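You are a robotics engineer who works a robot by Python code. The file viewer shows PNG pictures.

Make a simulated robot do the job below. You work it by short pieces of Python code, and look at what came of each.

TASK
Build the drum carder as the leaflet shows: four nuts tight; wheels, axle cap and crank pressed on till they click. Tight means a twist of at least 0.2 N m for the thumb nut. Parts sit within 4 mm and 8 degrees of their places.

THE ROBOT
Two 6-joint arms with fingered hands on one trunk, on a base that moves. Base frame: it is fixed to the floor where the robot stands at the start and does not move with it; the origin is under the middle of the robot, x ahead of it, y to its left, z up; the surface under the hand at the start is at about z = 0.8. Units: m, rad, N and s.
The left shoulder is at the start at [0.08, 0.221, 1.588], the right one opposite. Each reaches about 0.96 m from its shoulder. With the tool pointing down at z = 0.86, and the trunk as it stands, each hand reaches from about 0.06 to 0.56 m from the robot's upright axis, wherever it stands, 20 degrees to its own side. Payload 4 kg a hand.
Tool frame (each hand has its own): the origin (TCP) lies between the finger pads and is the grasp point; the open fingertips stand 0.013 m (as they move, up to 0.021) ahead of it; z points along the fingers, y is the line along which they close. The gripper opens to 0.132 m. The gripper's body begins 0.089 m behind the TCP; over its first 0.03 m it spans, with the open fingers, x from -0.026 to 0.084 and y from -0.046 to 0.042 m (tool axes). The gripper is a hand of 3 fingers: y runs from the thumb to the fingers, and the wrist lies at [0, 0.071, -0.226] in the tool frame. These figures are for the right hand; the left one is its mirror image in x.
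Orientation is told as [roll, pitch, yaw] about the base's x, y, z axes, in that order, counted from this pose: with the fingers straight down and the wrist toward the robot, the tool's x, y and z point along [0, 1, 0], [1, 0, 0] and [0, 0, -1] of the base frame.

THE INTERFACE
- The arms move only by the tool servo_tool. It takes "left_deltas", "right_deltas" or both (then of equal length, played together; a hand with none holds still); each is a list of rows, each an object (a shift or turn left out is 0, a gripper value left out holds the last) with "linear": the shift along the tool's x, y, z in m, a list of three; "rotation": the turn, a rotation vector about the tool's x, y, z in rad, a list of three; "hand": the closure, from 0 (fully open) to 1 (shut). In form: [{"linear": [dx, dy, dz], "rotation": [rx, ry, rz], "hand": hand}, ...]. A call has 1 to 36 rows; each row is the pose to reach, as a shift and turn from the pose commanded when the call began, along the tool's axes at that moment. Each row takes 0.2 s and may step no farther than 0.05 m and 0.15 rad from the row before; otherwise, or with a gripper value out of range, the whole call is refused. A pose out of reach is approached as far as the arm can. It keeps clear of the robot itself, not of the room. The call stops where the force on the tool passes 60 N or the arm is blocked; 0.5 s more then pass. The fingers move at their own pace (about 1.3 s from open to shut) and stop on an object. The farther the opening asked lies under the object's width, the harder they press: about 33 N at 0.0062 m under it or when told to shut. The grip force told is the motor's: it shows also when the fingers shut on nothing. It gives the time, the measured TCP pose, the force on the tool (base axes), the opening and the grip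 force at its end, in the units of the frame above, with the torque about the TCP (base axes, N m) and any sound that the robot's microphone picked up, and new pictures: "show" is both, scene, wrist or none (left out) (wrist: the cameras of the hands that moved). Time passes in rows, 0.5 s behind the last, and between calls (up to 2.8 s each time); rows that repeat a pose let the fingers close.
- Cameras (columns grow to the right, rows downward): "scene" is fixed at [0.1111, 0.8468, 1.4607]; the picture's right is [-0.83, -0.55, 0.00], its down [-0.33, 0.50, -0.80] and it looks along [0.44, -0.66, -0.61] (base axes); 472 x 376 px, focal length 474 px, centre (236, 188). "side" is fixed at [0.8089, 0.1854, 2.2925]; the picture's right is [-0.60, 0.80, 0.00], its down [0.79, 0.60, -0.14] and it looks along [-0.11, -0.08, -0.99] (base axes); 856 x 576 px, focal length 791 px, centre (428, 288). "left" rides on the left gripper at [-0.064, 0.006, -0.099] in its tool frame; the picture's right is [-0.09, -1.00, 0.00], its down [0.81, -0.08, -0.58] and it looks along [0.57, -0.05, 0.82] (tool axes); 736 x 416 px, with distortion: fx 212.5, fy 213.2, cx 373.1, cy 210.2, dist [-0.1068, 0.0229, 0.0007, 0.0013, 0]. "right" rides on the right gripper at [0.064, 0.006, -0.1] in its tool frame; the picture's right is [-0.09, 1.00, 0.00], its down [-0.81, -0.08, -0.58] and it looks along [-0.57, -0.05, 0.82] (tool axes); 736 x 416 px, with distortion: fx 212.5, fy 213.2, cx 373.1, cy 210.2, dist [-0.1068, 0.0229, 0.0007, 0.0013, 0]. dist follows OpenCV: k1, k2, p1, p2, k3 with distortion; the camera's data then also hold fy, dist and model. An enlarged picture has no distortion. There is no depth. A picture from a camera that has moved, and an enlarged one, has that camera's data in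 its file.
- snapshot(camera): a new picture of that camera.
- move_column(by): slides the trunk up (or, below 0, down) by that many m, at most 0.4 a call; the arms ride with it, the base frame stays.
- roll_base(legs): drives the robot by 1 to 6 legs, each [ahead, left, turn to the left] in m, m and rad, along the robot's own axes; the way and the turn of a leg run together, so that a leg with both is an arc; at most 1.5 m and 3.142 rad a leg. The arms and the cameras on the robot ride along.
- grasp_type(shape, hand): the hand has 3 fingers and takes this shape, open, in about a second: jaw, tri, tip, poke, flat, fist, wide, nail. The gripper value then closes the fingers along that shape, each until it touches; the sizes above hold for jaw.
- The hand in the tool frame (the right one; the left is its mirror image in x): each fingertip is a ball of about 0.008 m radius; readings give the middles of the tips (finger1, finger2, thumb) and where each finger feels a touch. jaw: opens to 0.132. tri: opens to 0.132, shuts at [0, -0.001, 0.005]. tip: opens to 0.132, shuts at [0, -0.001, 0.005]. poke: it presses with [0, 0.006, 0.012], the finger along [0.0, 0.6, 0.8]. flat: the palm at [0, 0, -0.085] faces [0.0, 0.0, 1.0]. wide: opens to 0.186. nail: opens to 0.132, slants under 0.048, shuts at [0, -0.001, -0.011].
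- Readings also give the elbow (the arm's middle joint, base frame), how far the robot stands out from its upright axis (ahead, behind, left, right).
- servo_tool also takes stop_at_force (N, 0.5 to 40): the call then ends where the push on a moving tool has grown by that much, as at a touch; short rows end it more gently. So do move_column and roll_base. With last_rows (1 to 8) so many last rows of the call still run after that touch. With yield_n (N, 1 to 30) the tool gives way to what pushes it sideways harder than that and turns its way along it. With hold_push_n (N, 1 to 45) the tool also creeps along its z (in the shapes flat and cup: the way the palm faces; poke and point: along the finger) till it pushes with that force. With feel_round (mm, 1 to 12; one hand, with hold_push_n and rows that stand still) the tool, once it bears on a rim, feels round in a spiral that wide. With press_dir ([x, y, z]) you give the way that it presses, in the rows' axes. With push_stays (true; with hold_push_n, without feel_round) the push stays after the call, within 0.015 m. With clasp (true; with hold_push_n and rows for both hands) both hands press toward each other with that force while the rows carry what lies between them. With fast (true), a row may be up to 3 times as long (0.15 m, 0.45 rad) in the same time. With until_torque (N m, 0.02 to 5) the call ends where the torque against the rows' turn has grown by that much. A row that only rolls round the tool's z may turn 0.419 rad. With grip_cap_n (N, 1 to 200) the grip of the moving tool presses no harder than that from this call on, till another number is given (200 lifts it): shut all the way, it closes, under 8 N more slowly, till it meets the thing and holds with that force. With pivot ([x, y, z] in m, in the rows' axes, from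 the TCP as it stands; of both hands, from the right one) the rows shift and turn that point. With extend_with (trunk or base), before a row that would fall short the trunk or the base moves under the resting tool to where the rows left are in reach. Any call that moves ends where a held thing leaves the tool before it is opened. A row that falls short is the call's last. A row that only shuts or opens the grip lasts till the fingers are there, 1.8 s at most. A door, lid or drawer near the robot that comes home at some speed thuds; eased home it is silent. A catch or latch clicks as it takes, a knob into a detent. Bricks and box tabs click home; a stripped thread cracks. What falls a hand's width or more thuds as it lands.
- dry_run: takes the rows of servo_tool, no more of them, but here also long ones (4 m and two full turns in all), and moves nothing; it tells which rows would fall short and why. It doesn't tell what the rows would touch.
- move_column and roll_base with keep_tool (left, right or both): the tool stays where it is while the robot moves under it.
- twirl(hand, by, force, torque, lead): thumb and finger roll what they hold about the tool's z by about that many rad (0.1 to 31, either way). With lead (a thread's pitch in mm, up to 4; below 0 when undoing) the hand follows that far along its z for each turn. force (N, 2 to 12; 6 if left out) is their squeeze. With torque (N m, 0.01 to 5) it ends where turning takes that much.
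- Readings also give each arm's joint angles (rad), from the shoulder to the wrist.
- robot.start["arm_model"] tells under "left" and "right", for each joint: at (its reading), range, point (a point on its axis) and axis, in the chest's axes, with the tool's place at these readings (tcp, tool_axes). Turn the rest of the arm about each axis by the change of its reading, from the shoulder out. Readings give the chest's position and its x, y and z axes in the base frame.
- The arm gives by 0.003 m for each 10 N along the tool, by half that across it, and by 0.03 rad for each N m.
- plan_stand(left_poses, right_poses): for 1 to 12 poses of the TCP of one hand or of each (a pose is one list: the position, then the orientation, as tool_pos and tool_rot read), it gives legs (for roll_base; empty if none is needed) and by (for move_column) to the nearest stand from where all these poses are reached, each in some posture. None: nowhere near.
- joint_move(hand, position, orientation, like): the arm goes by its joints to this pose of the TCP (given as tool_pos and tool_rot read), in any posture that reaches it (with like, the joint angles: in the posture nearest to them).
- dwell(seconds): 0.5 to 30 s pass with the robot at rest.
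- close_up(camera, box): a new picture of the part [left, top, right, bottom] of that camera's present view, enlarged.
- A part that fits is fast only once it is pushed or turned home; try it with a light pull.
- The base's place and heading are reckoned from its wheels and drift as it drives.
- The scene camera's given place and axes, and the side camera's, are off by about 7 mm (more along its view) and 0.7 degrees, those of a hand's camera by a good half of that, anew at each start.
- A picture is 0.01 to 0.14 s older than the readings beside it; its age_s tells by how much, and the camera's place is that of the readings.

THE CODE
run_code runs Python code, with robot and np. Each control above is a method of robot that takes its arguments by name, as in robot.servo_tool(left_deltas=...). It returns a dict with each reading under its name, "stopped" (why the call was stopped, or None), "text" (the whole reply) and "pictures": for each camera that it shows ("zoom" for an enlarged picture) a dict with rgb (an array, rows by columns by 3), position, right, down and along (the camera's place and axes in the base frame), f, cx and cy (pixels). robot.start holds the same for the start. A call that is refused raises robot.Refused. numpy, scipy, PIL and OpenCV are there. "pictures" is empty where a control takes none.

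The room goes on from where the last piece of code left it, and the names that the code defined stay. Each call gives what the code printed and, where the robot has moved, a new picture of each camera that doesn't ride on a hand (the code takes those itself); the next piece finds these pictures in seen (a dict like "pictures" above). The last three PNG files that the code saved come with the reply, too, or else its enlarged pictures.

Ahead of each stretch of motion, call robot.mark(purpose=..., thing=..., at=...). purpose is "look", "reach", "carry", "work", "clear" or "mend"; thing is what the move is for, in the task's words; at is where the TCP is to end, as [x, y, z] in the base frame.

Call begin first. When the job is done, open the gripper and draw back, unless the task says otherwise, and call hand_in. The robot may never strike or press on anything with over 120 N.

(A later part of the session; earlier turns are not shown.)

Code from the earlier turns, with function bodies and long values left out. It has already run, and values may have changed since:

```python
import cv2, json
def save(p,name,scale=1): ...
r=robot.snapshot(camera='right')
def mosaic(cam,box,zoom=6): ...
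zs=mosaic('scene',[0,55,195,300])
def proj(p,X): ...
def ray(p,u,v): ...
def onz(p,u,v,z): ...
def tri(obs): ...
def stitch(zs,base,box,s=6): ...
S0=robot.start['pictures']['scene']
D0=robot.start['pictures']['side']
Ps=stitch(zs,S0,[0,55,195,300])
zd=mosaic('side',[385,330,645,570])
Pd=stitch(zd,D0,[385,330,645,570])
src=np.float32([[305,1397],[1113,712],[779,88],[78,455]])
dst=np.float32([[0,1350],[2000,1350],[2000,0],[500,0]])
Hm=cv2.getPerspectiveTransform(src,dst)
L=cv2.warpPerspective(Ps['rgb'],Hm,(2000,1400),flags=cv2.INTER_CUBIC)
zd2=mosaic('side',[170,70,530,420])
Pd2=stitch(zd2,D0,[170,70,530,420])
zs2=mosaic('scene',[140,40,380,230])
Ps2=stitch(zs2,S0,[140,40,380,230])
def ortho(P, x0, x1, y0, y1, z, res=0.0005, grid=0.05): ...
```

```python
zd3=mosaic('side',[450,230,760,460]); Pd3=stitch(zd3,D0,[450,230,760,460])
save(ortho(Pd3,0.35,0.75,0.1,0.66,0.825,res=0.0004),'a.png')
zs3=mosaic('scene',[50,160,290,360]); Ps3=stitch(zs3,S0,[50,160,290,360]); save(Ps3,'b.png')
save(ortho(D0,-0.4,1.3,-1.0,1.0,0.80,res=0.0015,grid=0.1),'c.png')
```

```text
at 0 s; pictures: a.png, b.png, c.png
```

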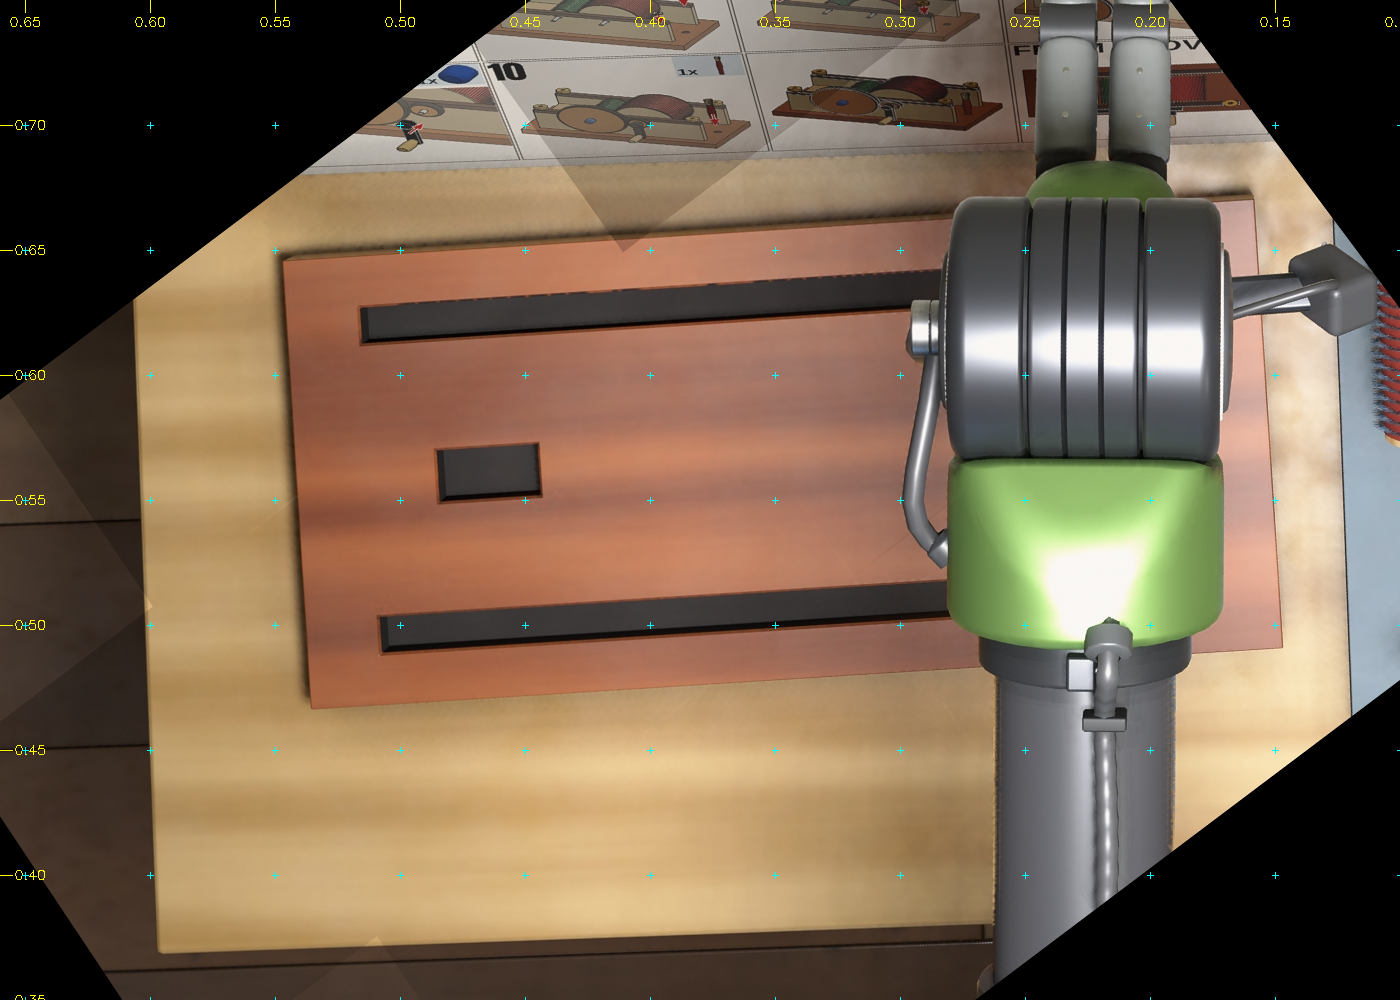

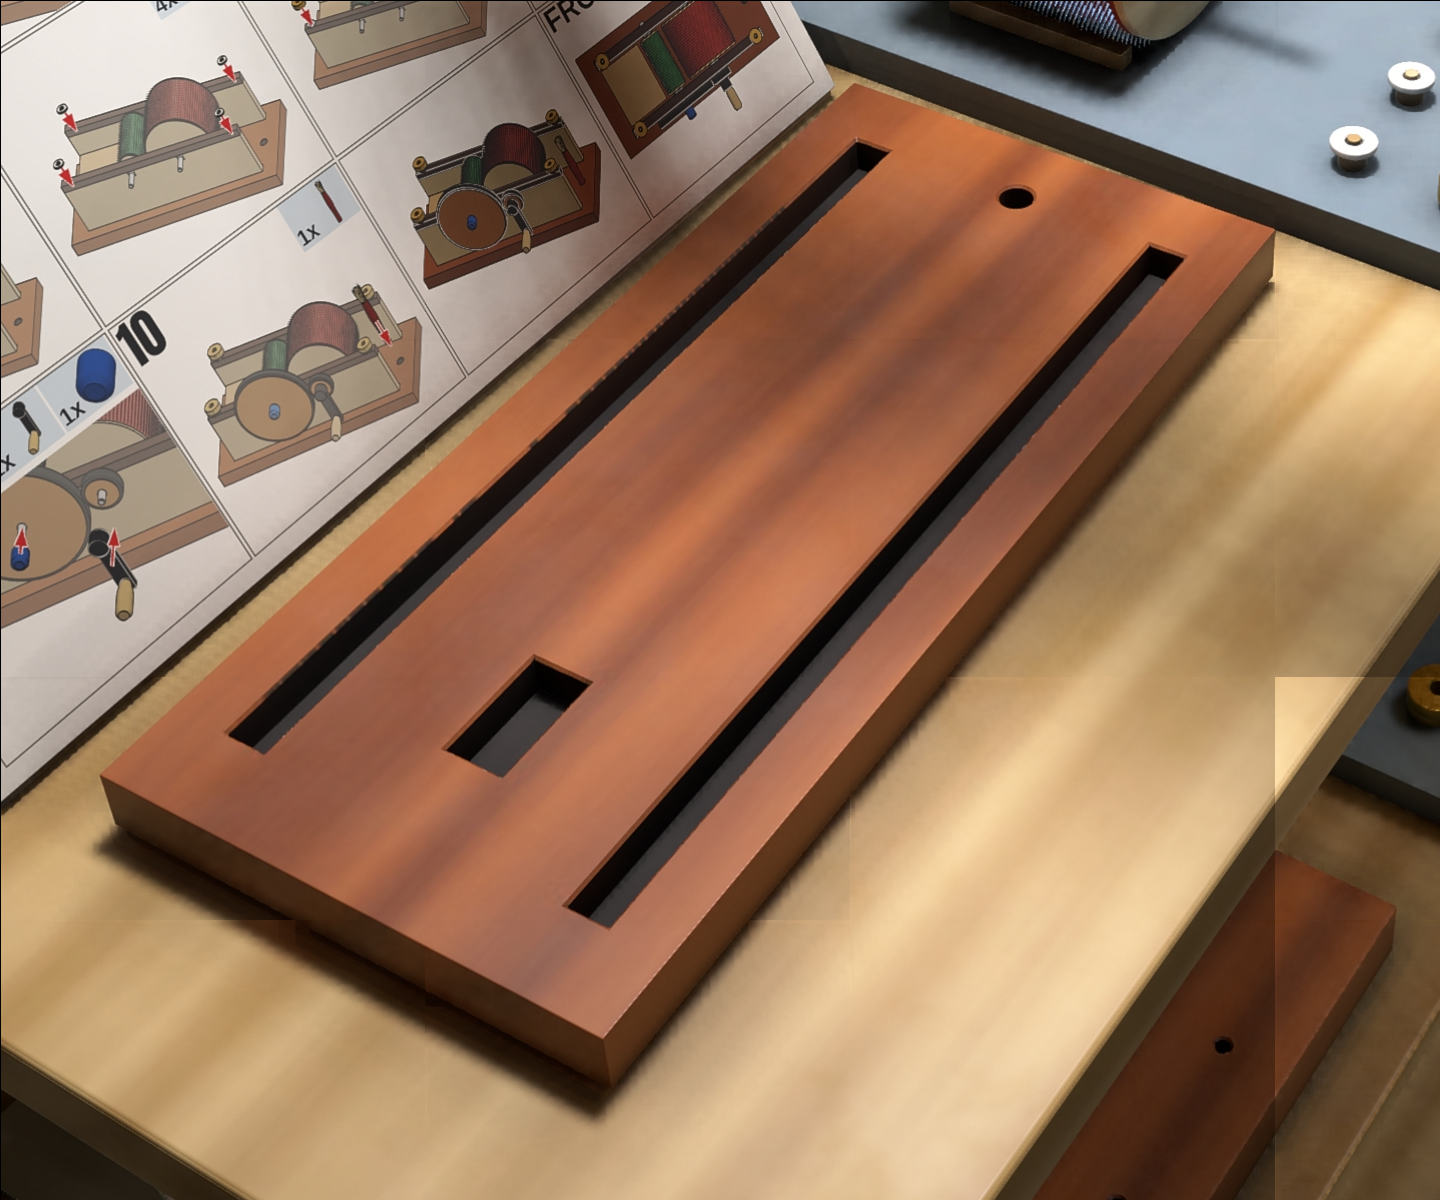

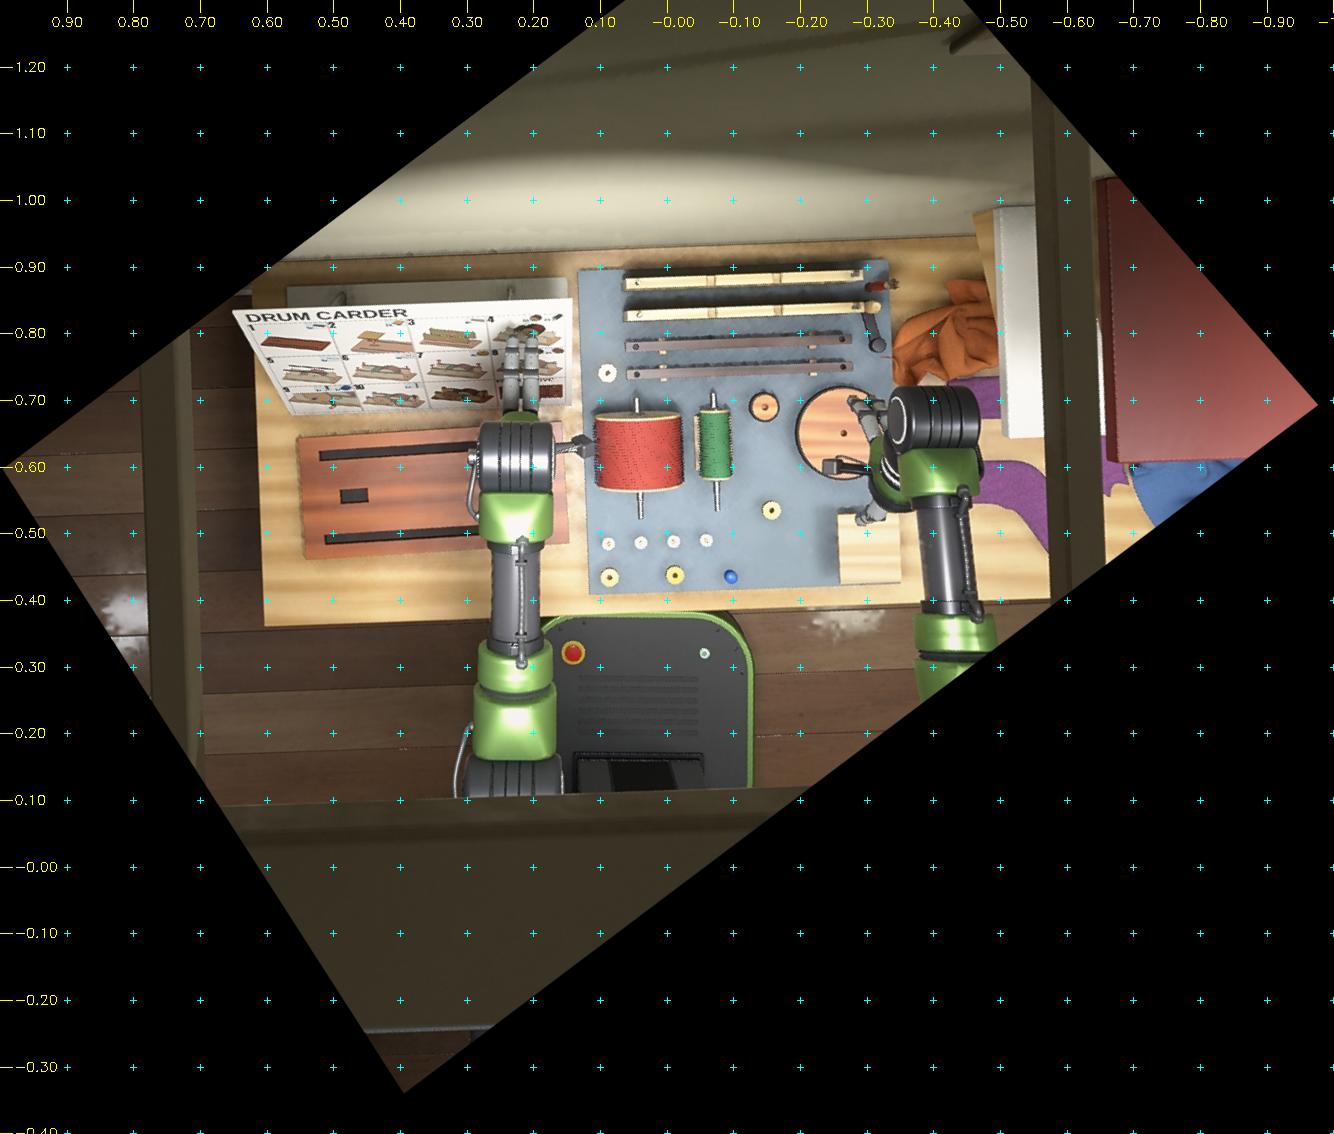

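```python
L0=robot.start['pictures']['left']; R0=robot.start['pictures']['right']
def hand_mosaic(cam,box,base,zoom=4,s=3,pad=1.25):
    zs=mosaic(cam,box,zoom)
    b=dict(zs[0]); 
    for k in ['f','cx','cy']: b[k]=base[k]
    return zs
zr=mosaic('right',[170,0,620,230],4)
print([(z['f'],z['cx'],z['cy'],z['along']) for z in zr[:4]])
Pr0=stitch(zr,R0,[160,-30,630,230],4); save(Pr0,'a.png')
zl=mosaic('left',[330,0,736,330],4)
Pl0=stitch(zl,L0,[340,-50,790,340],4); save(Pl0,'b.png')
```

```text
[(670.6, 768.0, 759.9, array([-0.0544, -0.5724, -0.8182])), (685.9, 168.1, 768.7, array([-0.0544, -0.5724, -0.8182])), (702.7, -436.1, 789.8, array([-0.0544, -0.5724, -0.8182])), (742.2, 802.9, 459.6, array([-0.0544, -0.5724, -0.8182]))]
at 0 s; pictures: a.png, b.png
```

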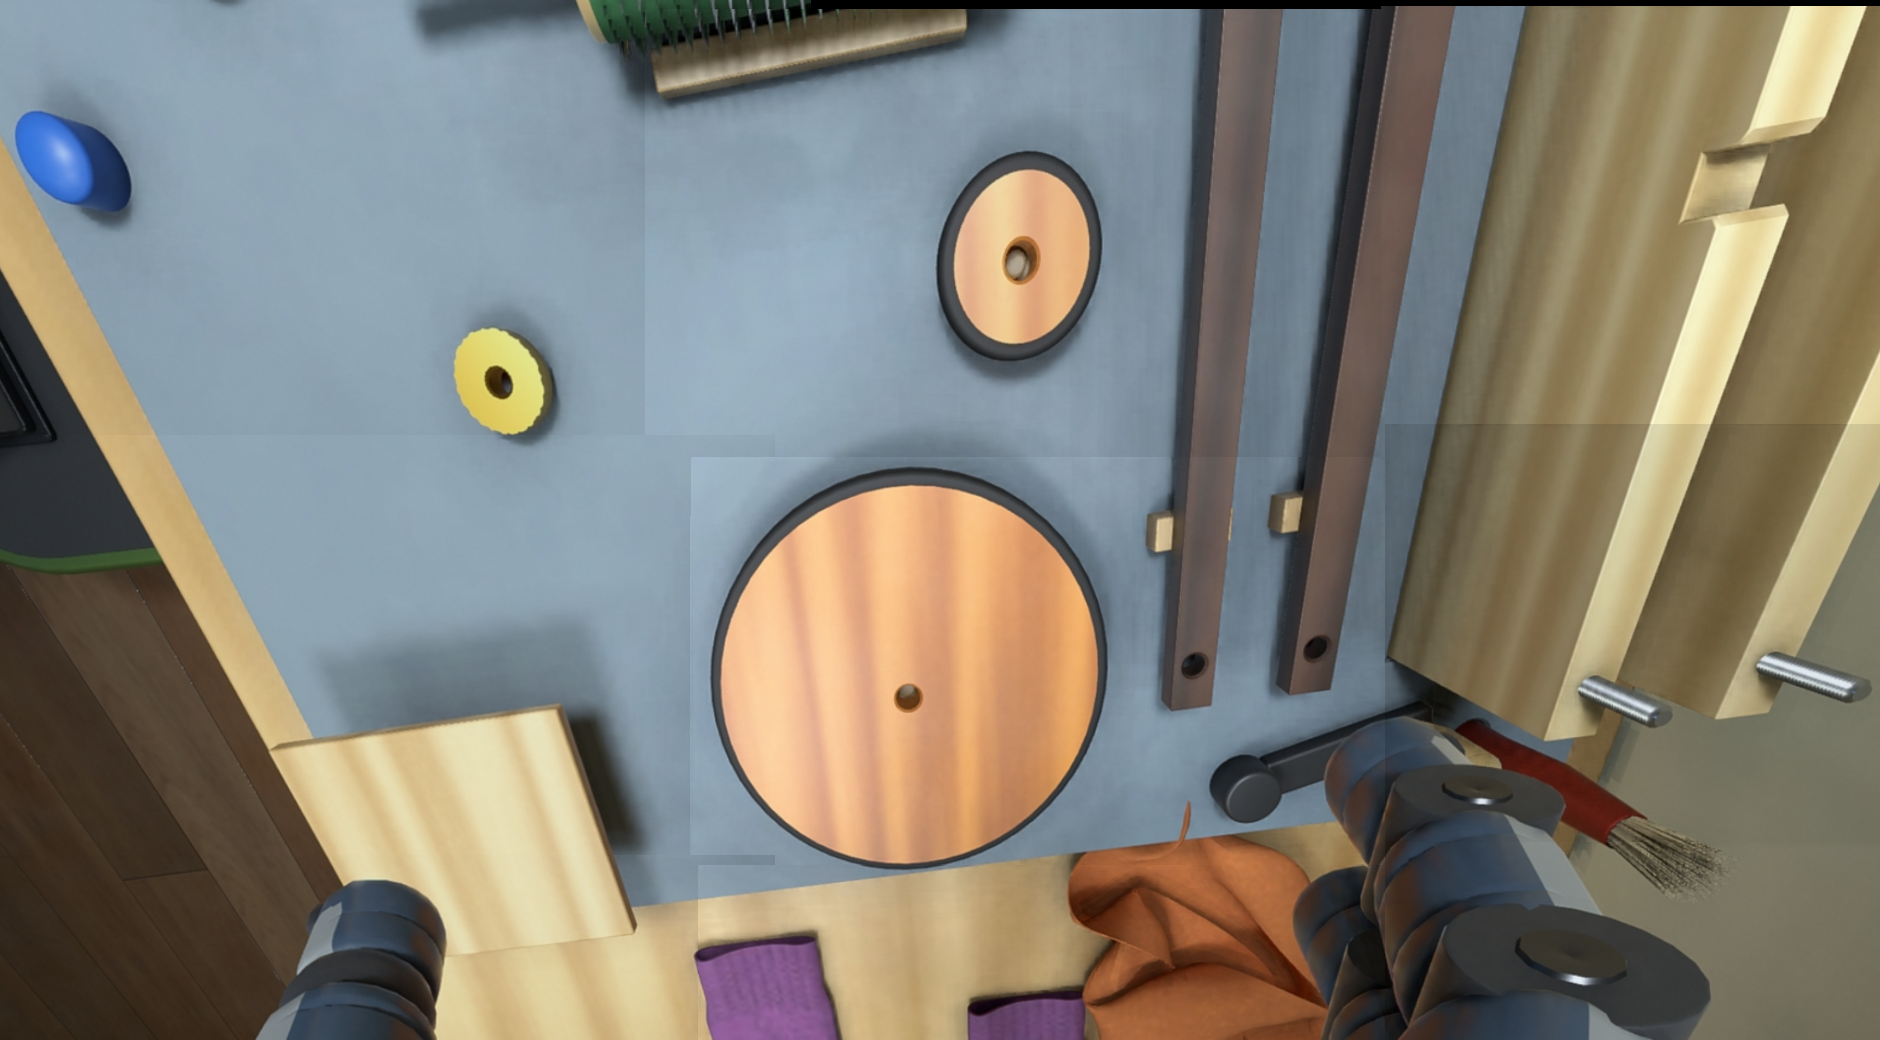

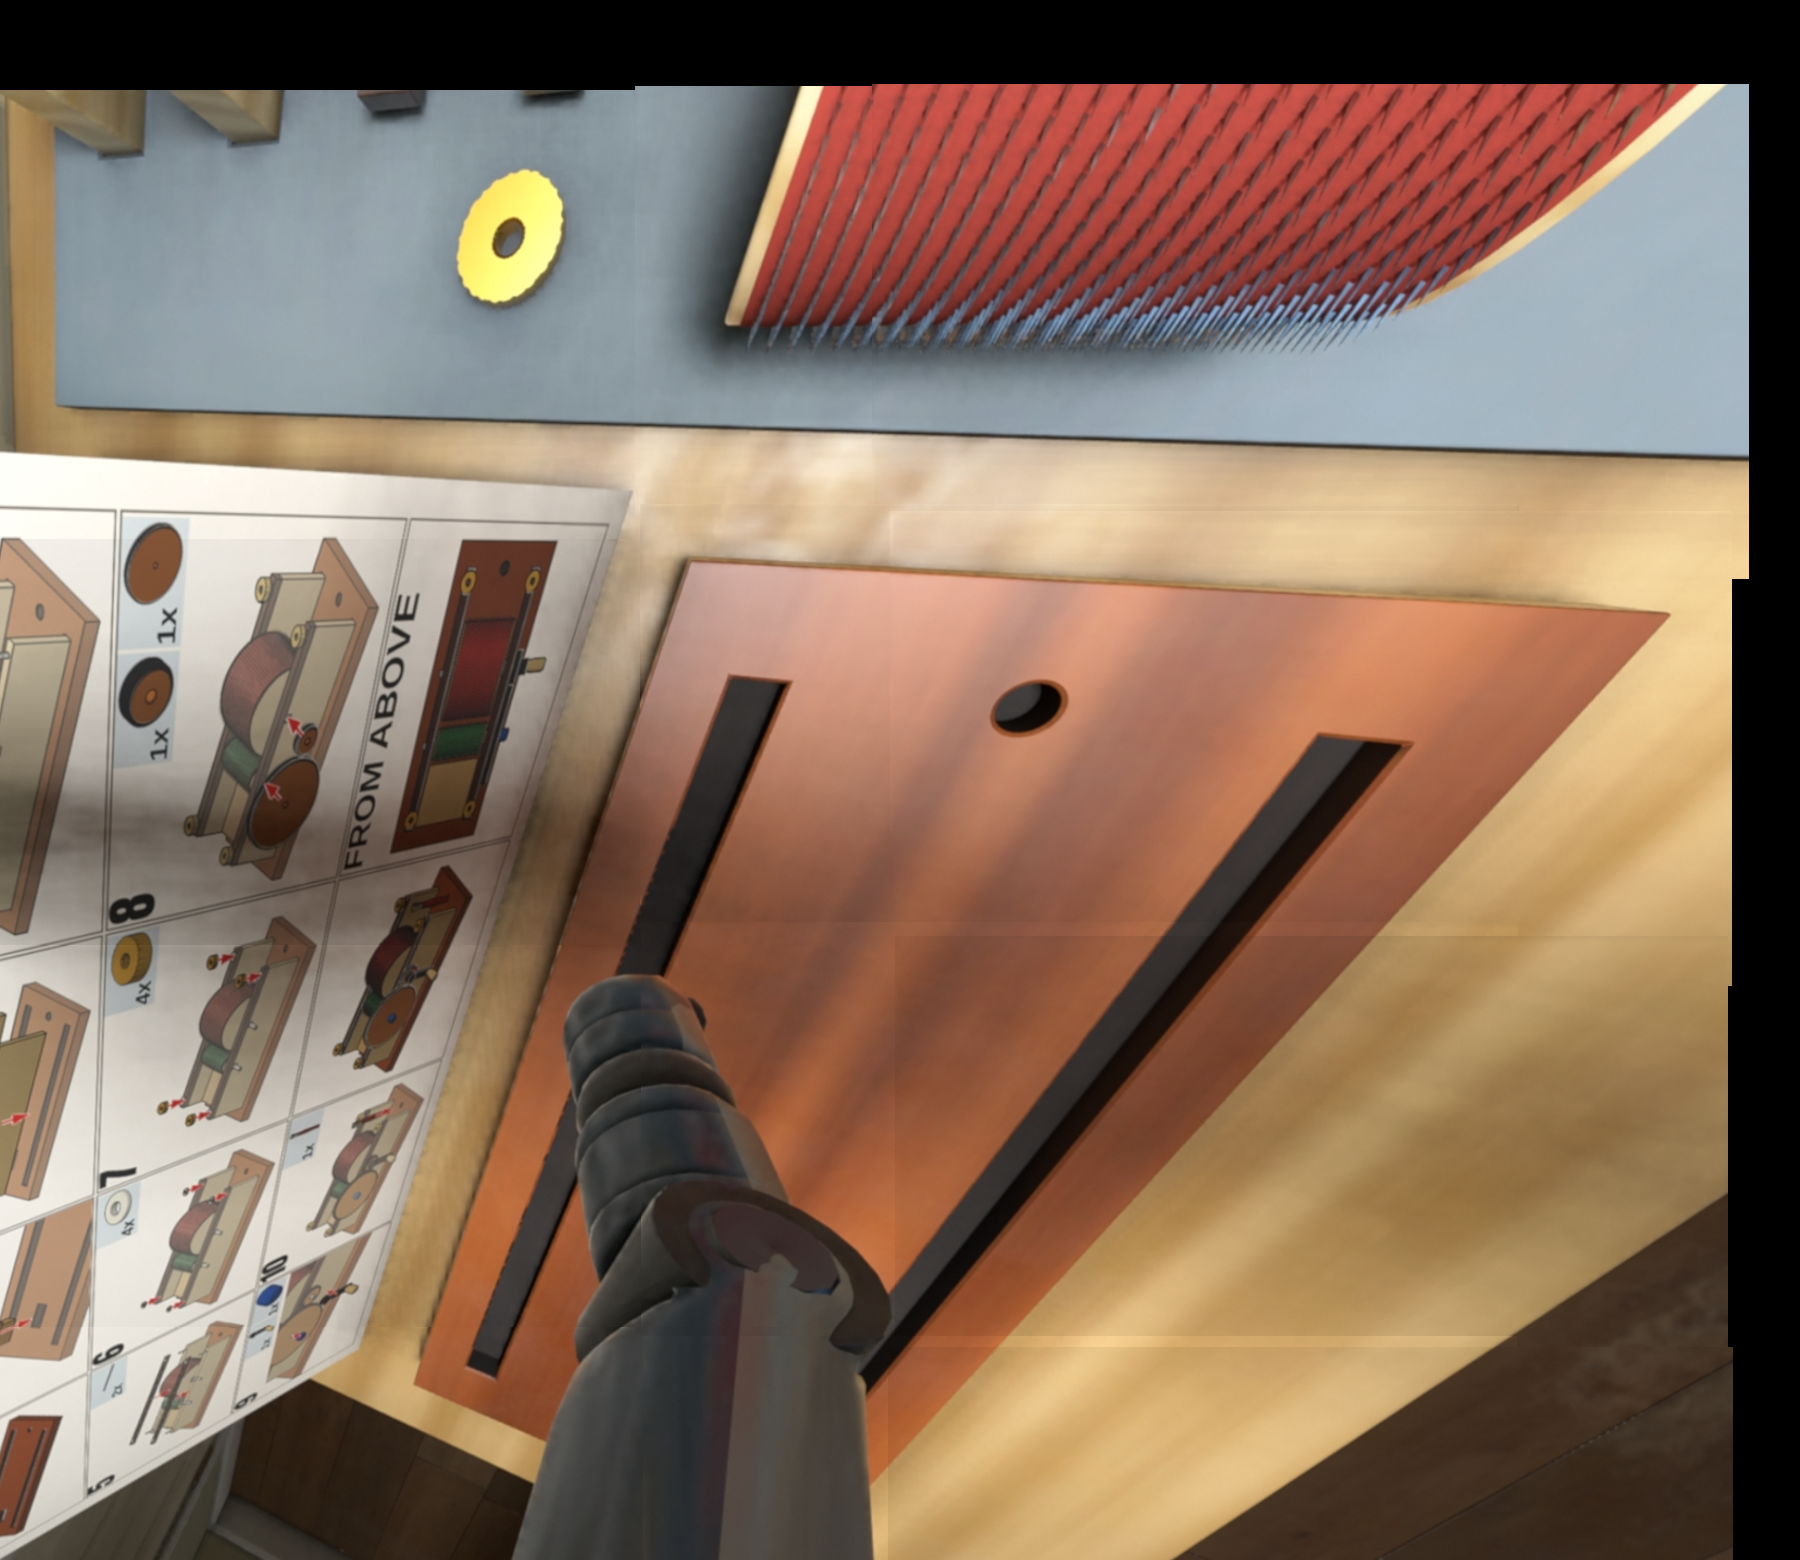

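```python
from scipy.spatial.transform import Rotation as Rot
from scipy.optimize import least_squares
R_home=np.array([[0,1,0],[1,0,0],[0,0,-1.]]).T
def rpy2R(rpy): return Rot.from_euler('xyz',rpy).as_matrix()@R_home
def R2rpy(R): return Rot.from_matrix(R@R_home.T).as_euler('xyz')
def camR(p):
    M=np.stack([p['right'],p['down'],p['along']],1); U,_,Vt=np.linalg.svd(M); return U@Vt
print(rpy2R(robot.start['left_tool_rot']))
OBS=[]  # (camname, pos, R, a, b, pointname, sigma)
def addobs(cam,P,pts,sig=None):
    R=camR(P)
    for n,(u,v) in pts.items():
        d=R.T@ray(P,u+.5,v+.5)
        OBS.append((cam,np.array(P['position']),R,d/np.linalg.norm(d),n,sig or 1.5/P['f']))
def addortho(cam,P,x1,y1,z,res,pts):
    q={}
    for n,(c,r_) in pts.items():
        q[n]=proj(P,[x1-r_*res,y1-c*res,z])-.5
    addobs(cam,P,q)
addortho('side',Pd2,0.95,0.18,0.81,0.0004,dict(nutA=(226,521),nutB=(837,1033),nutC=(477,1275),nutD=(233,1283),W1=(229,1158),W2=(350,1154),W3=(472,1149),W4=(594,1145),bigw=(1106,746),smallw=(812,649),railN_L=(334,526),railN_R=(1102,498),railF_L=(331,424),railF_R=(1099,396),matNL=(159,1347),matFL=(114,142),matNR=(1317,1306),trayFL=(1083,1048),trayNL=(1094,1306),trayNR=(1321,1299),studNL=(346,306),studFL=(342,184),studNR=(1162,276),studFR=(1158,154),hub=(1235,418),axB=(349,1065),axS=(635,1035)))
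addobs('scene',Ps2,dict(nutA=(272,652),nutB=(984,540),nutC=(1041,767),nutD=(934,898),W1=(814,859),W2=(871,794),W3=(926,733),W4=(977,676),bigw=(867,361),smallw=(672,439),railN_L=(336,586),railN_R=(690,307),railF_L=(257,560),railF_R=(618,288),matNL=(968,997),matNR=(1383,455),trayFL=(1080,396),trayNL=(1296,449),trayNR=(1358,369),trayFR=(1154,317),studNL=(156,348),studFL=(68,321),studNR=(540,102),studFR=(461,83),hub=(692,265),axB=(767,645),axS=(894,594)))
addobs('scene',Ps3,dict(bFR=(855,84),bNR=(1275,232),bNL=(604,1039),bFL=(100,775),sF_RF=(856,137),sF_RN=(893,151),sF_LF=(223,735),sF_LN=(265,755),sN_RF=(1151,242),sN_RN=(1188,256),sN_LF=(562,906),sN_LN=(611,929),mFR=(534,654),mNR=(594,682),mNL=(503,778),mFL=(442,749),hole=(1016,197)))
addortho('side',Pd3,0.75,0.66,0.825,0.0004,dict(bFL=(283,260),bNL=(311,709),bNR=(1283,647),bFR=(1253,199),sF_LF=(358,306),sF_LN=(361,346),sN_LF=(377,616),sN_LN=(380,656),mFL=(434,449),mFR=(540,441),mNR=(543,497),mNL=(438,504)))
addobs('left',Pl0,dict(nutA=(508,237),matFL=(56,405),bFR=(688,561),bNR=(1670,614),bFL=(415,1384),sF_RF=(728,674),sF_RN=(793,680),sF_LF=(465,1367),sF_LN=(498,1380),sN_RF=(1317,733),sN_RN=(1414,742),hole=(1029,708)))
addobs('right',Pr0,dict(nutB=(498,382),smallw=(1021,260),bigw=(908,698),railN_R=(1194,664),railF_R=(1317,648),trayFL=(559,710),trayNL=(272,749),trayFR=(632,933),studNR=(1660,714),studFR=(1857,688),hub=(1252,793)))
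CAL={c:np.zeros(6) for c in ['scene','side','left','right']}
def corr(cam,pos,R,c=None):
    c=CAL[cam] if c is None else c
    return pos+R@c[:3], R@Rot.from_rotvec(c[3:]).as_matrix()
def BA(extra=None,verbose=True):
    global PT
    cams=list(CAL); names=sorted({o[4] for o in OBS})
    X0=[]
    for n in names:
        A=np.zeros((3,3));b=np.zeros(3)
        for o in OBS:
            if o[4]==n:
                p,R=corr(o[0],o[1],o[2]); d=R@o[3];M=np.eye(3)-np.outer(d,d);A+=M;b+=M@p
        X0.append(np.linalg.solve(A+1e-9*np.eye(3),b))
    x0=np.concatenate([np.concatenate([CAL[c] for c in cams]),np.ravel(X0)])
    def res(x):
        C={c:x[6*i:6*i+6] for i,c in enumerate(cams)}; X=x[24:].reshape(-1,3); P=dict(zip(names,X))
        RC={c:Rot.from_rotvec(C[c][3:]).as_matrix() for c in cams}
        out=[]
        for o in OBS:
            d=(o[2]@RC[o[0]]).T@(P[o[4]]-o[1]-o[2]@C[o[0]][:3]); 
            out+=list((d[:2]/d[2]-o[3][:2]/o[3][2])/o[5])
        for c in cams:
            s=(0.005,0.008) if c in('scene','side') else (0.003,0.005)
            out+=list(C[c][:3]/s[0])+list(C[c][3:]/s[1])
        if extra: out+=list(extra(P))
        return np.array(out)
    s=least_squares(res,x0,loss='soft_l1',f_scale=2,x_scale=0.01)
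    for i,c in enumerate(cams): CAL[c]=s.x[6*i:6*i+6]
    PT=dict(zip(names,s.x[24:].reshape(-1,3)))
    r=res(s.x)
    if verbose:
        for c in cams: print(c,np.round(CAL[c],4))
        for n in names: print(n,np.round(PT[n],4),[ (o[0][:2],round(float(np.hypot(*r[2*i:2*i+2])),1)) for i,o in enumerate(OBS) if o[4]==n])
def extra(P):
    b=['bFR','bNR','bNL','bFL']; zb=np.mean([P[n][2] for n in b])
    o=[(P[n][2]-zb)/0.0005 for n in b+['hole','sF_RF','sF_RN','sN_RF','sN_RN','sF_LF','sF_LN','sN_LF','sN_LN','mFR','mFL','mNR','mNL']]
    for g in (['nutA','nutB','nutC','nutD'],['matNL','matNR','matFL'],['W1','W2','W3','W4'],['railN_L','railN_R','railF_L','railF_R']):
        zb=np.mean([P[n][2] for n in g]); o+=[(P[n][2]-zb)/0.0005 for n in g]
    return o
BA(extra)
```

```text
[[ 0.          0.87853966  0.47766942]
 [ 1.          0.          0.        ]
 [ 0.          0.47766942 -0.87853966]]
scene [ 0.0012  0.0051 -0.0001 -0.0053  0.0007 -0.0055]
side [ 0.0021  0.0034  0.0002 -0.0062  0.0008 -0.0102]
left [ 0.0005 -0.0033 -0.0011 -0.0037 -0.0016  0.0054]
right [ 0.0002  0.0004 -0.0028  0.0008 -0.0005  0.0036]
W1 [0.498  0.0981 0.824 ] [('si', 0.1), ('sc', 0.1)]
W2 [0.5003 0.0503 0.8241] [('si', 0.2), ('sc', 0.3)]
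W3 [0.5026 0.002  0.824 ] [('si', 0.2), ('sc', 0.2)]
W4 [ 0.5048 -0.0461  0.8239] [('si', 0.1), ('sc', 0.2)]
axB [0.5456 0.0562 0.8784] [('si', 0.3), ('sc', 0.4)]
axS [ 0.5513 -0.0592  0.8399] [('si', 0.1), ('sc', 0.1)]
bFL [0.6481 0.5584 0.8196] [('sc', 0.2), ('si', 0.6), ('le', 0.9)]
bFR [0.6771 0.1692 0.8196] [('sc', 1.1), ('si', 0.2), ('le', 0.8)]
bNL [0.4682 0.5451 0.8198] [('sc', 0.4), ('si', 0.4)]
bNR [0.4972 0.1558 0.8195] [('sc', 1.2), ('si', 1.3), ('le', 0.4)]
bigw [ 0.6657 -0.2437  0.835 ] [('si', 0.3), ('sc', 0.2), ('ri', 0.4)]
hole [0.5847 0.192  0.8197] [('sc', 0.4), ('le', 0.2)]
hub [ 0.7946 -0.2947  0.8295] [('si', 0.5), ('sc', 0.6), ('ri', 1.0)]
mFL [0.5733 0.4969 0.8197] [('sc', 0.2), ('si', 0.2)]
mFR [0.5768 0.4544 0.8196] [('sc', 0.1), ('si', 0.1)]
mNL [0.5512 0.495  0.8197] [('sc', 0.2), ('si', 0.2)]
mNR [0.5544 0.4529 0.8196] [('sc', 0.1), ('si', 0.1)]
matFL [0.9004 0.1471 0.8122] [('si', 0.4), ('le', 0.5)]
matNL [0.4197 0.1244 0.8121] [('si', 0.5), ('sc', 0.5)]
matNR [ 0.4415 -0.3362  0.8121] [('si', 0.2), ('sc', 0.3)]
nutA [0.7501 0.1017 0.8258] [('si', 0.3), ('sc', 0.5), ('le', 0.4)]
nutB [ 0.5503 -0.1413  0.8258] [('si', 0.3), ('sc', 0.5), ('ri', 0.5)]
nutC [ 4.535e-01 -1.000e-04  8.258e-01] [('si', 0.3), ('sc', 0.3)]
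nutD [0.4491 0.0962 0.8257] [('si', 0.1), ('sc', 0.2)]
railF_L [0.789  0.0618 0.8366] [('si', 0.4), ('sc', 0.7)]
railF_R [ 0.8032 -0.2392  0.8369] [('si', 0.4), ('sc', 0.4), ('ri', 0.4)]
railN_L [0.7489 0.0601 0.8367] [('si', 0.1), ('sc', 0.4)]
railN_R [ 0.763  -0.2408  0.8369] [('si', 0.4), ('sc', 0.6), ('ri', 0.1)]
sF_LF [0.6302 0.5283 0.8195] [('sc', 0.3), ('si', 0.3), ('le', 0.3)]
sF_LN [0.6142 0.5268 0.8196] [('sc', 0.4), ('si', 0.1), ('le', 0.5)]
sF_RF [0.6552 0.1961 0.8197] [('sc', 0.3), ('le', 0.1)]
sF_RN [0.6387 0.1948 0.8196] [('sc', 0.1), ('le', 0.0)]
sN_LF [0.5062 0.5192 0.8198] [('sc', 0.5), ('si', 0.5)]
sN_LN [0.49   0.5176 0.8198] [('sc', 0.3), ('si', 0.3)]
sN_RF [0.5307 0.1872 0.8196] [('sc', 1.6), ('le', 0.5)]
sN_RN [0.5148 0.1859 0.8197] [('sc', 0.3), ('le', 0.1)]
smallw [ 0.7026 -0.1283  0.8343] [('si', 0.3), ('sc', 0.3), ('ri', 0.4)]
studFL [0.8789 0.066  0.9231] [('si', 0.1), ('sc', 0.2)]
studFR [ 0.8929 -0.2344  0.9233] [('si', 0.5), ('sc', 0.1), ('ri', 0.4)]
studNL [0.8337 0.0639 0.9226] [('si', 0.4), ('sc', 0.5)]
studNR [ 0.8479 -0.2364  0.9233] [('si', 0.0), ('sc', 0.2), ('ri', 0.1)]
trayFL [ 0.5511 -0.2298  0.8564] [('si', 0.8), ('sc', 0.0), ('ri', 0.8)]
trayFR [ 0.5547 -0.3163  0.8589] [('sc', 0.2), ('ri', 0.2)]
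trayNL [ 0.4517 -0.2341  0.8579] [('si', 0.4), ('sc', 1.8), ('ri', 1.0)]
trayNR [ 0.456  -0.3212  0.8585] [('si', 0.5), ('sc', 0.7)]
at 0 s; pictures: none, as the robot has not moved
```

```python
def fix(cam,P):
    Q=dict(P); p,R=corr(cam,np.array(P['position']),camR(P))
    Q['position']=p; Q['right'],Q['down'],Q['along']=R.T
    return Q
def look(cam,X,half,up=1):
    """enlarged picture around world point X, half-size (m); returns corrected camera"""
    base={'scene':S0,'side':D0}.get(cam) or robot.snapshot(camera=cam)['pictures'][cam]
    B=fix(cam,base); u,v=proj(B,X); H,W=base['rgb'].shape[:2]
    d=(np.asarray(X)-B['position'])@B['along']
    h=max(half*B['f']/d,H/12); w=h*W/H
    h=min(h,H/2); w=min(w,W/2)
    u=np.clip(u,w,W-w); v=np.clip(v,h,H-h)
    z=robot.close_up(camera=cam,box=[float(u-w),float(v-h),float(u+w),float(v+h)])['pictures']['zoom']
    Z=fix(cam,z)
    if up!=1:
        Z['rgb']=cv2.resize(Z['rgb'],None,fx=up,fy=up,interpolation=cv2.INTER_CUBIC)
        for k in('f','cx','cy'): Z[k]=Z[k]*up
        if 'fy' in Z: Z['fy']=Z['fy']*up
    return Z
A=look('scene',[0.50,-0.275,0.84],0.03,3); save(A,'a.png')
B=look('scene',[0.84,-0.28,0.87],0.03,3); save(B,'b.png')
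Sf=fix('scene',Ps2); Df=fix('side',Pd2); Rf=fix('right',Pr0); Lf=fix('left',Pl0)
def sideo(c,r_): 
    u,v=proj(Pd2,[0.95-r_*0.0004,0.18-c*0.0004,0.81]); return (Df,u,v)
def T(*o): 
    X,e=tri(o); return np.round(X,4),np.round(e,4)
print('near wall top corners',T((Sf,127,411),sideo(300,291)),T((Sf,154,420),sideo(301,327)),T((Sf,568,146),sideo(1181,294),(Rf,1546,740)))
print('notch bottom', T((Sf,326,324),sideo(634,315)),T((Sf,441,248),sideo(875,306),(Rf,1684,222)))
print('crank handle top',T((Sf,584,180),sideo(1224,273)))
print('brush red top',T((Sf,541,111),sideo(1272,190),(Rf,1630,830)))
print('cap top',T((Sf,1138,664),sideo(688,1283)))
print('big drum collar near',onz(Sf,660,612,0.8784),'small',onz(Sf,796,564,0.8399))
print('big far end',onz(*sideo(333,614),0.8784),'small far end',onz(*sideo(619,597),0.8399))
print('big step',onz(*sideo(347,994),0.8784),'small step',onz(*sideo(632,967),0.8399))
print('big face far',onz(*sideo(178,686),0.8784),onz(*sideo(495,677),0.8784),'near',onz(*sideo(187,942),0.8784),onz(*sideo(505,933),0.8784))
print('small face far',onz(*sideo(567,660),0.84),onz(*sideo(676,657),0.84),'near',onz(*sideo(576,915),0.84),onz(*sideo(686,912),0.84))
print('big wheel edge',onz(*sideo(923,745),0.829),'small wheel',onz(*sideo(751,648),0.828),onz(*sideo(867,648),0.828))
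print('nut',onz(*sideo(201,1283),0.8258),onz(*sideo(266,1283),0.8258),'washer',onz(*sideo(206,1158),0.824),onz(*sideo(251,1158),0.824))
print('rail',onz(*sideo(297,511),0.8367),onz(*sideo(298,545),0.8367), 'rail h', onz(Sf,327,605,0.8367))
```

```text
near wall top corners (array([0.8394, 0.079 , 0.899 ]), array([0.0004, 0.0004])) (array([0.8258, 0.0783, 0.8986]), array([0.0005, 0.0005])) (array([ 0.8421, -0.2517,  0.8977]), array([0.0004, 0.0002, 0.0006]))
notch bottom (array([ 0.8328, -0.0473,  0.8885]), array([0.0009, 0.0009])) (array([ 0.8367, -0.1387,  0.8885]), array([0.0004, 0.0004, 0.    ]))
crank handle top (array([ 0.8503, -0.2777,  0.8682]), array([0.0006, 0.0006]))
brush red top (array([ 0.8815, -0.2861,  0.8944]), array([0.0002, 0.0003, 0.0005]))
cap top (array([ 0.4519, -0.0829,  0.8293]), array([0.0001, 0.0001]))
big drum collar near [0.59187477 0.05899701 0.8784    ] small [ 0.59707874 -0.05734492  0.8399    ]
big far end [0.71717628 0.06384869 0.8784    ] small far end [ 0.7224575  -0.05135211  0.8399    ]
big step [0.5725215  0.05712027 0.8784    ] small step [ 0.57782422 -0.05778912  0.8399    ]
big face far [0.68912646 0.1226292  0.8784    ] [0.69382579 0.00193305 0.8784    ] near [0.59165253 0.11824369 0.8784    ] [ 0.59639953 -0.00279871  0.8784    ]
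small face far [ 0.69760814 -0.0312394   0.84      ] [ 0.69922861 -0.07383391  0.84      ] near [ 0.59792871 -0.03569721  0.84      ] [ 0.59956875 -0.07867036  0.84      ]
big wheel edge [ 0.66474653 -0.17336767  0.829     ] small wheel [ 0.70216948 -0.10552446  0.828     ] [ 0.70264827 -0.15121605  0.828     ]
nut [0.44893992 0.10875702 0.8258    ] [0.44923299 0.08308828 0.8258    ] washer [0.49792242 0.10716484 0.824     ] [0.49812231 0.08936986 0.824     ]
rail [0.75468663 0.07466216 0.8367    ] [0.7413526  0.07414062 0.8367    ] rail h [0.7429721  0.07415024 0.8367    ]
at 0 s; pictures: a.png, b.png
```

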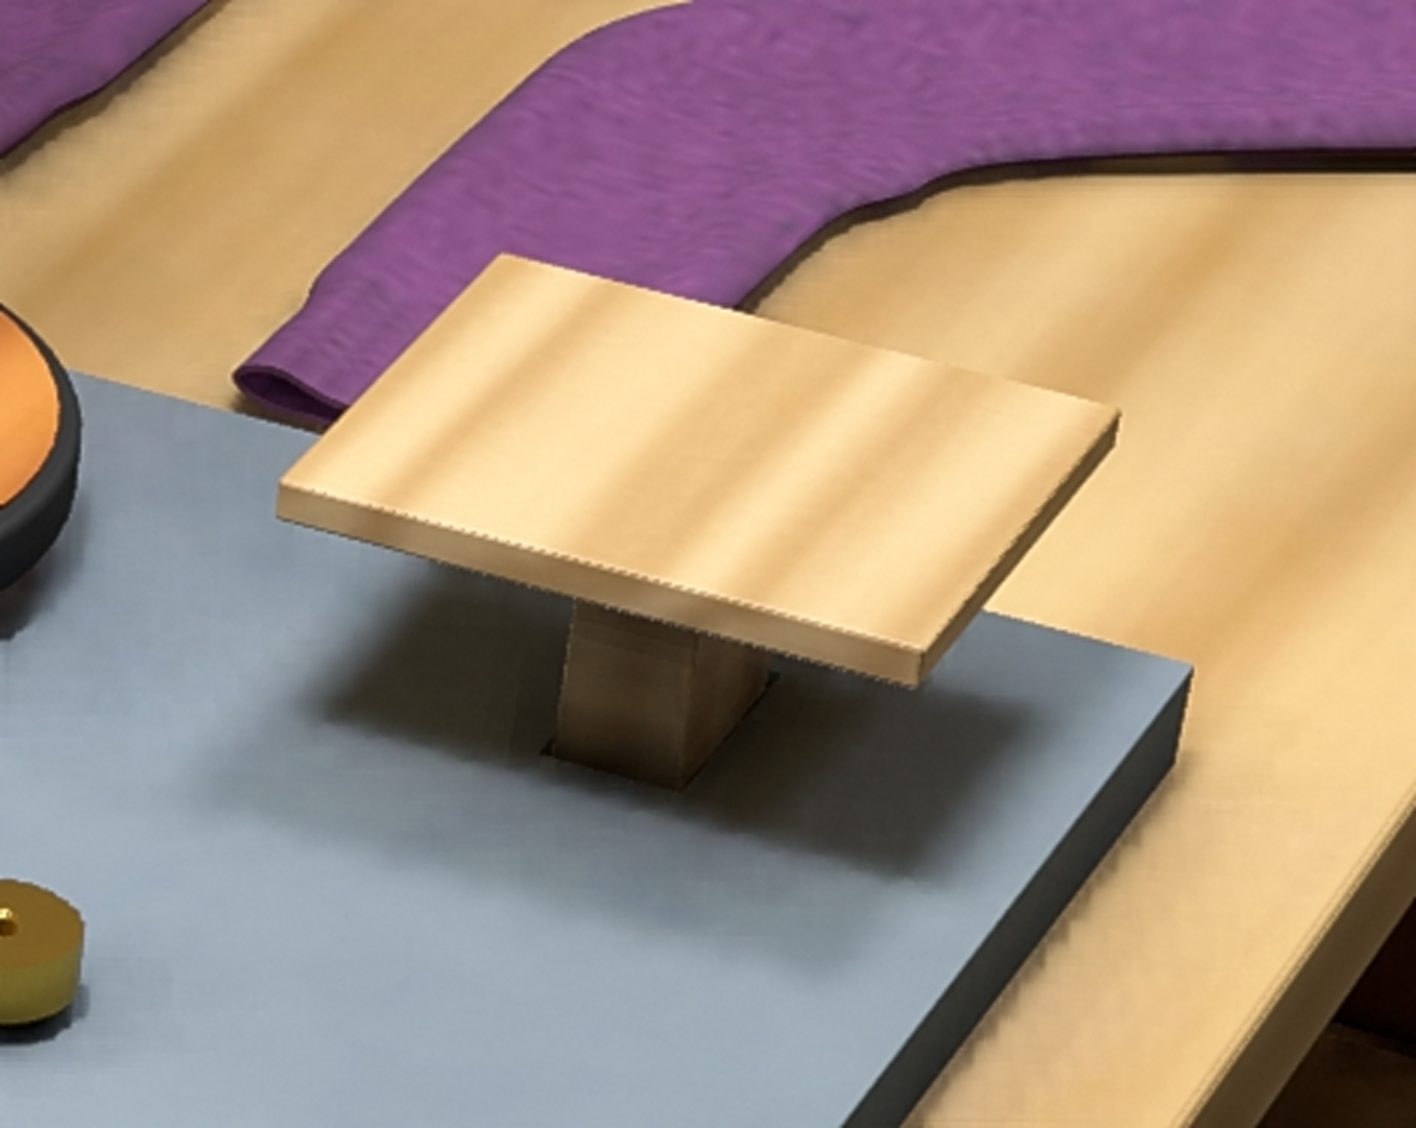

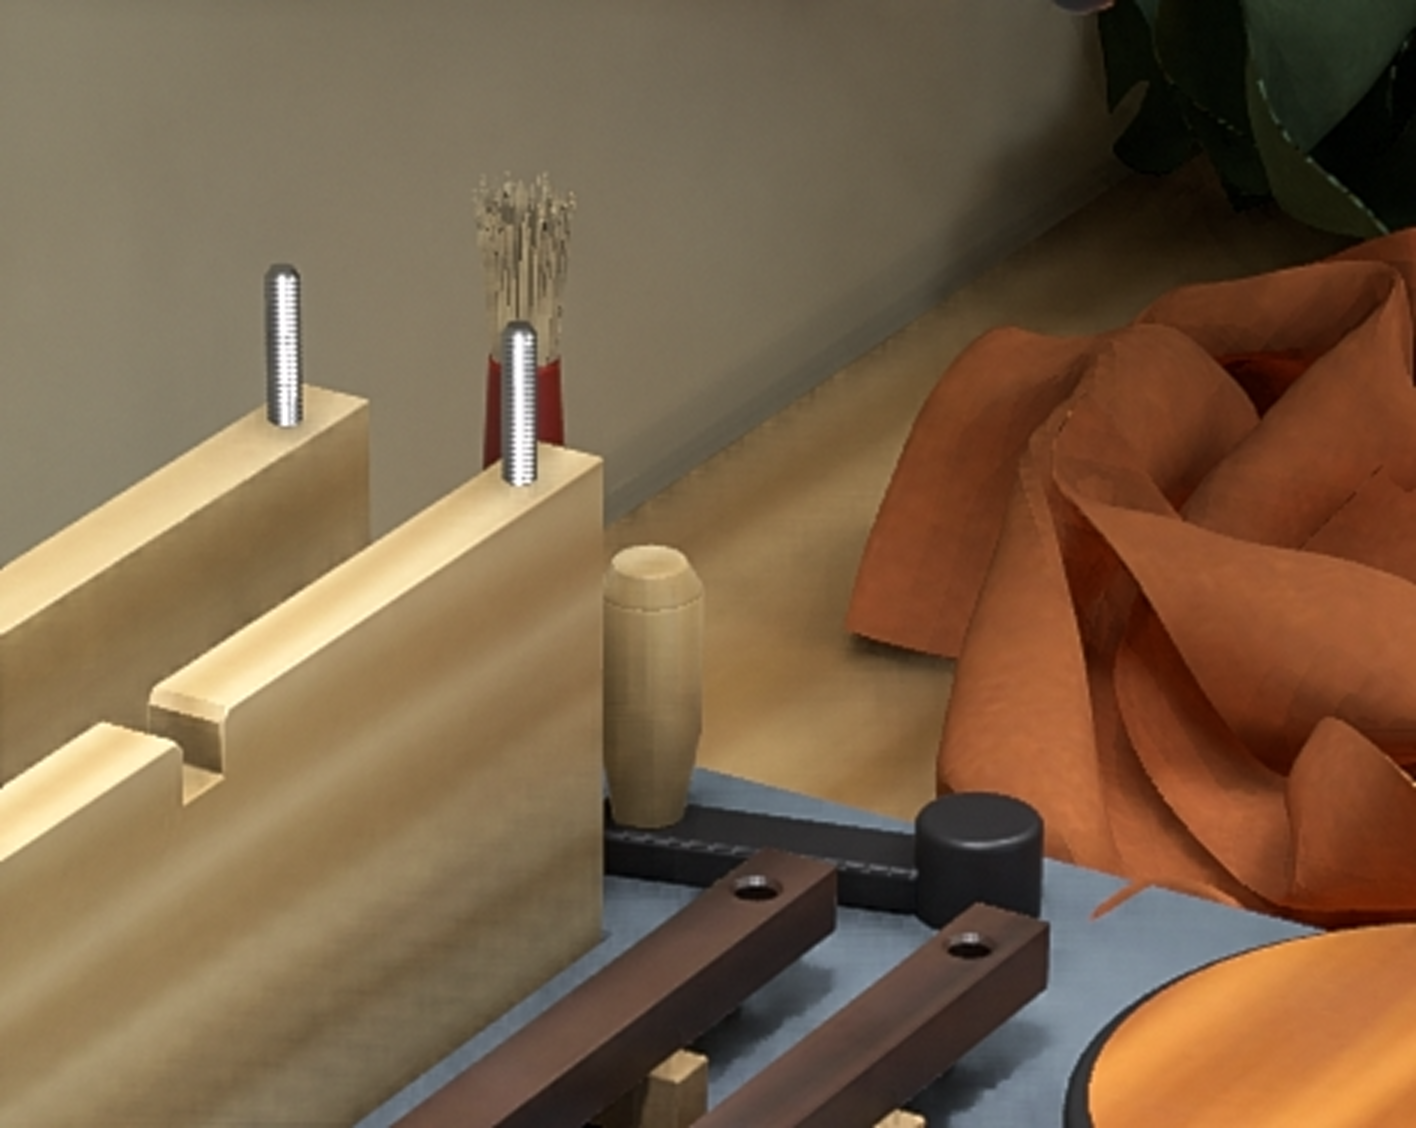

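```python
AM=robot.start['arm_model']
def fk(hand,q,full=False):
    m=AM[hand]; R=np.eye(3); t=np.zeros(3); pts=[]
    for i in range(7):
        p=np.array(m['point'][i]); pts.append(R@p+t)
        a=np.array(m['axis'][i],float)
        if np.linalg.norm(a)<.5: continue
        Ri=Rot.from_rotvec(a/np.linalg.norm(a)*(q[i]-m['at'][i])).as_matrix()
        t=t+R@(p-Ri@p); R=R@Ri
    out=(R@np.array(m['tcp'])+t, R@np.array(m['tool_axes']).T)
    return out+(pts,) if full else out
RNG=np.array(AM['left']['range'])
def Ry(a): return Rot.from_rotvec([0,a,0]).as_matrix()
def Rz(a): return Rot.from_rotvec([0,0,a]).as_matrix()
def Rx(a): return Rot.from_rotvec([a,0,0]).as_matrix()
_m=AM['left']; _Rt=np.array(_m['tool_axes']).T; WT=_Rt.T@(np.array(_m['point'][5])-np.array(_m['tcp']))
_Rh=Ry(1.7625); _Rht=_Rh.T@_Rt
MY=np.diag([1,-1,1.]); MX=np.diag([-1,1,1.])
def ik(hand,p,R,stand):
    """stand=(x,y,heading,chest z). returns list of (q,margin,dist)"""
    Rb=Rz(stand[2]); p=Rb.T@(np.asarray(p)-np.array([stand[0],stand[1],stand[3]]))-np.array([0.0054,0,0]); R=Rb.T@R
    if hand=='right': p=MY@p; R=MY@R@MX
    W=p+R@WT-np.array([0.0739,0.2208,0.0004])
    q1=np.arctan2(W[1],W[0]); r=np.hypot(W[0],W[1]); d=np.hypot(r,W[2])
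    L1,L2=0.3769,0.3441
    c=(d*d-L1*L1-L2*L2)/(2*L1*L2)
    if abs(c)>1: return [(None,-(d-L1-L2)-1,d)]
    e=np.arccos(c); a1=np.arctan2(W[2],r)-np.arctan2(L2*np.sin(e),L1+L2*np.cos(e))
    q2=a1+1.466; q4=e+0.2116
    F=Rz(q1)@Ry(-(q2+q4-1.567)); M=F.T@R@_Rht.T
    # M = Rx(-q5) Ry(-q6) Rx(-q7)
    b=np.arccos(np.clip(M[0,0],-1,1)); out=[]
    for s in(1,-1):
        al=np.arctan2(s*M[1,0],-s*M[2,0]); ga=np.arctan2(s*M[0,1],s*M[0,2])
        q=np.array([q1,q2,0,q4,-al,-s*b,-ga])
        mg=min(min(q[i]-RNG[i,0],RNG[i,1]-q[i]) for i in(0,1,3,4,5,6))
        out.append((q,mg,d))
    return out
st=(0,0,0,1.5877)
for h in('left','right'):
    print(ik(h,robot.start[h+'_tool_pos'],rpy2R(robot.start[h+'_tool_rot']),st),robot.start[h+'_joint angles'])
q=np.array([0.3,0.8,0,1.2,0.7,-1.0,0.9])
for h in('left','right'):
    p,R=fk(h,q); print(ik(h,p+[0.0054,0,1.5877],R,st)[0])
print(WT)
# leaflet geometry
P_=fix('scene',Ps); Q_=fix('side',Pd)
def lf(u,v): return (Q_,1560-u,1440-v)
print('top right',T((P_,771,32),lf(1497,998)),'bottom right',T((P_,1131,722),lf(1187,1408)),'bottom left',T((P_,296,1437),lf(63,627)))
print(np.round(onz(*lf(122,24),1.06),3))
```

```text
[(array([ 1.95953470e-04,  6.60775688e-01,  0.00000000e+00,  9.36893565e-01,
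        8.03901750e-05, -1.80166320e+00, -1.77791730e-05]), np.float64(0.2054668005672211), np.float64(0.6742074071841373)), (array([ 1.95953470e-04,  6.60775688e-01,  0.00000000e+00,  9.36893565e-01,
       -3.14151226e+00,  1.80166320e+00,  3.14157487e+00]), np.float64(-0.27917226341480994), np.float64(0.6742074071841373))] [0.0, 0.639, 0.0, 0.99, 0.0, -1.826, 0.0]
[(None, np.float64(-1.0012419929984122), np.float64(0.7222419929984123))] [-0.016, 0.878, 0.0, 0.45, 0.012, -2.025, 0.017]
(array([ 0.29968175,  0.79978523,  0.        ,  1.20022857,  0.70045198,
       -0.99966287,  0.90091977]), np.float64(1.0074671272348046), np.float64(0.6348828812264655))
(array([ 0.299835  ,  0.8000236 ,  0.        ,  1.20002057,  0.70067752,
       -0.99979194,  0.90078903]), np.float64(1.0073380589242849), np.float64(0.6349183690205262))
[ 1.8390000e-05  7.0640280e-02 -2.2565031e-01]
top right (array([0.8499, 0.1585, 1.0477]), array([0.0033, 0.0033])) bottom right (array([0.7006, 0.1546, 0.7974]), array([0.0006, 0.0006])) bottom left (array([0.6805, 0.5746, 0.8002]), array([0., 0.]))
[0.832 0.582 1.06 ]
at 0 s; pictures: none, as the robot has not moved
```

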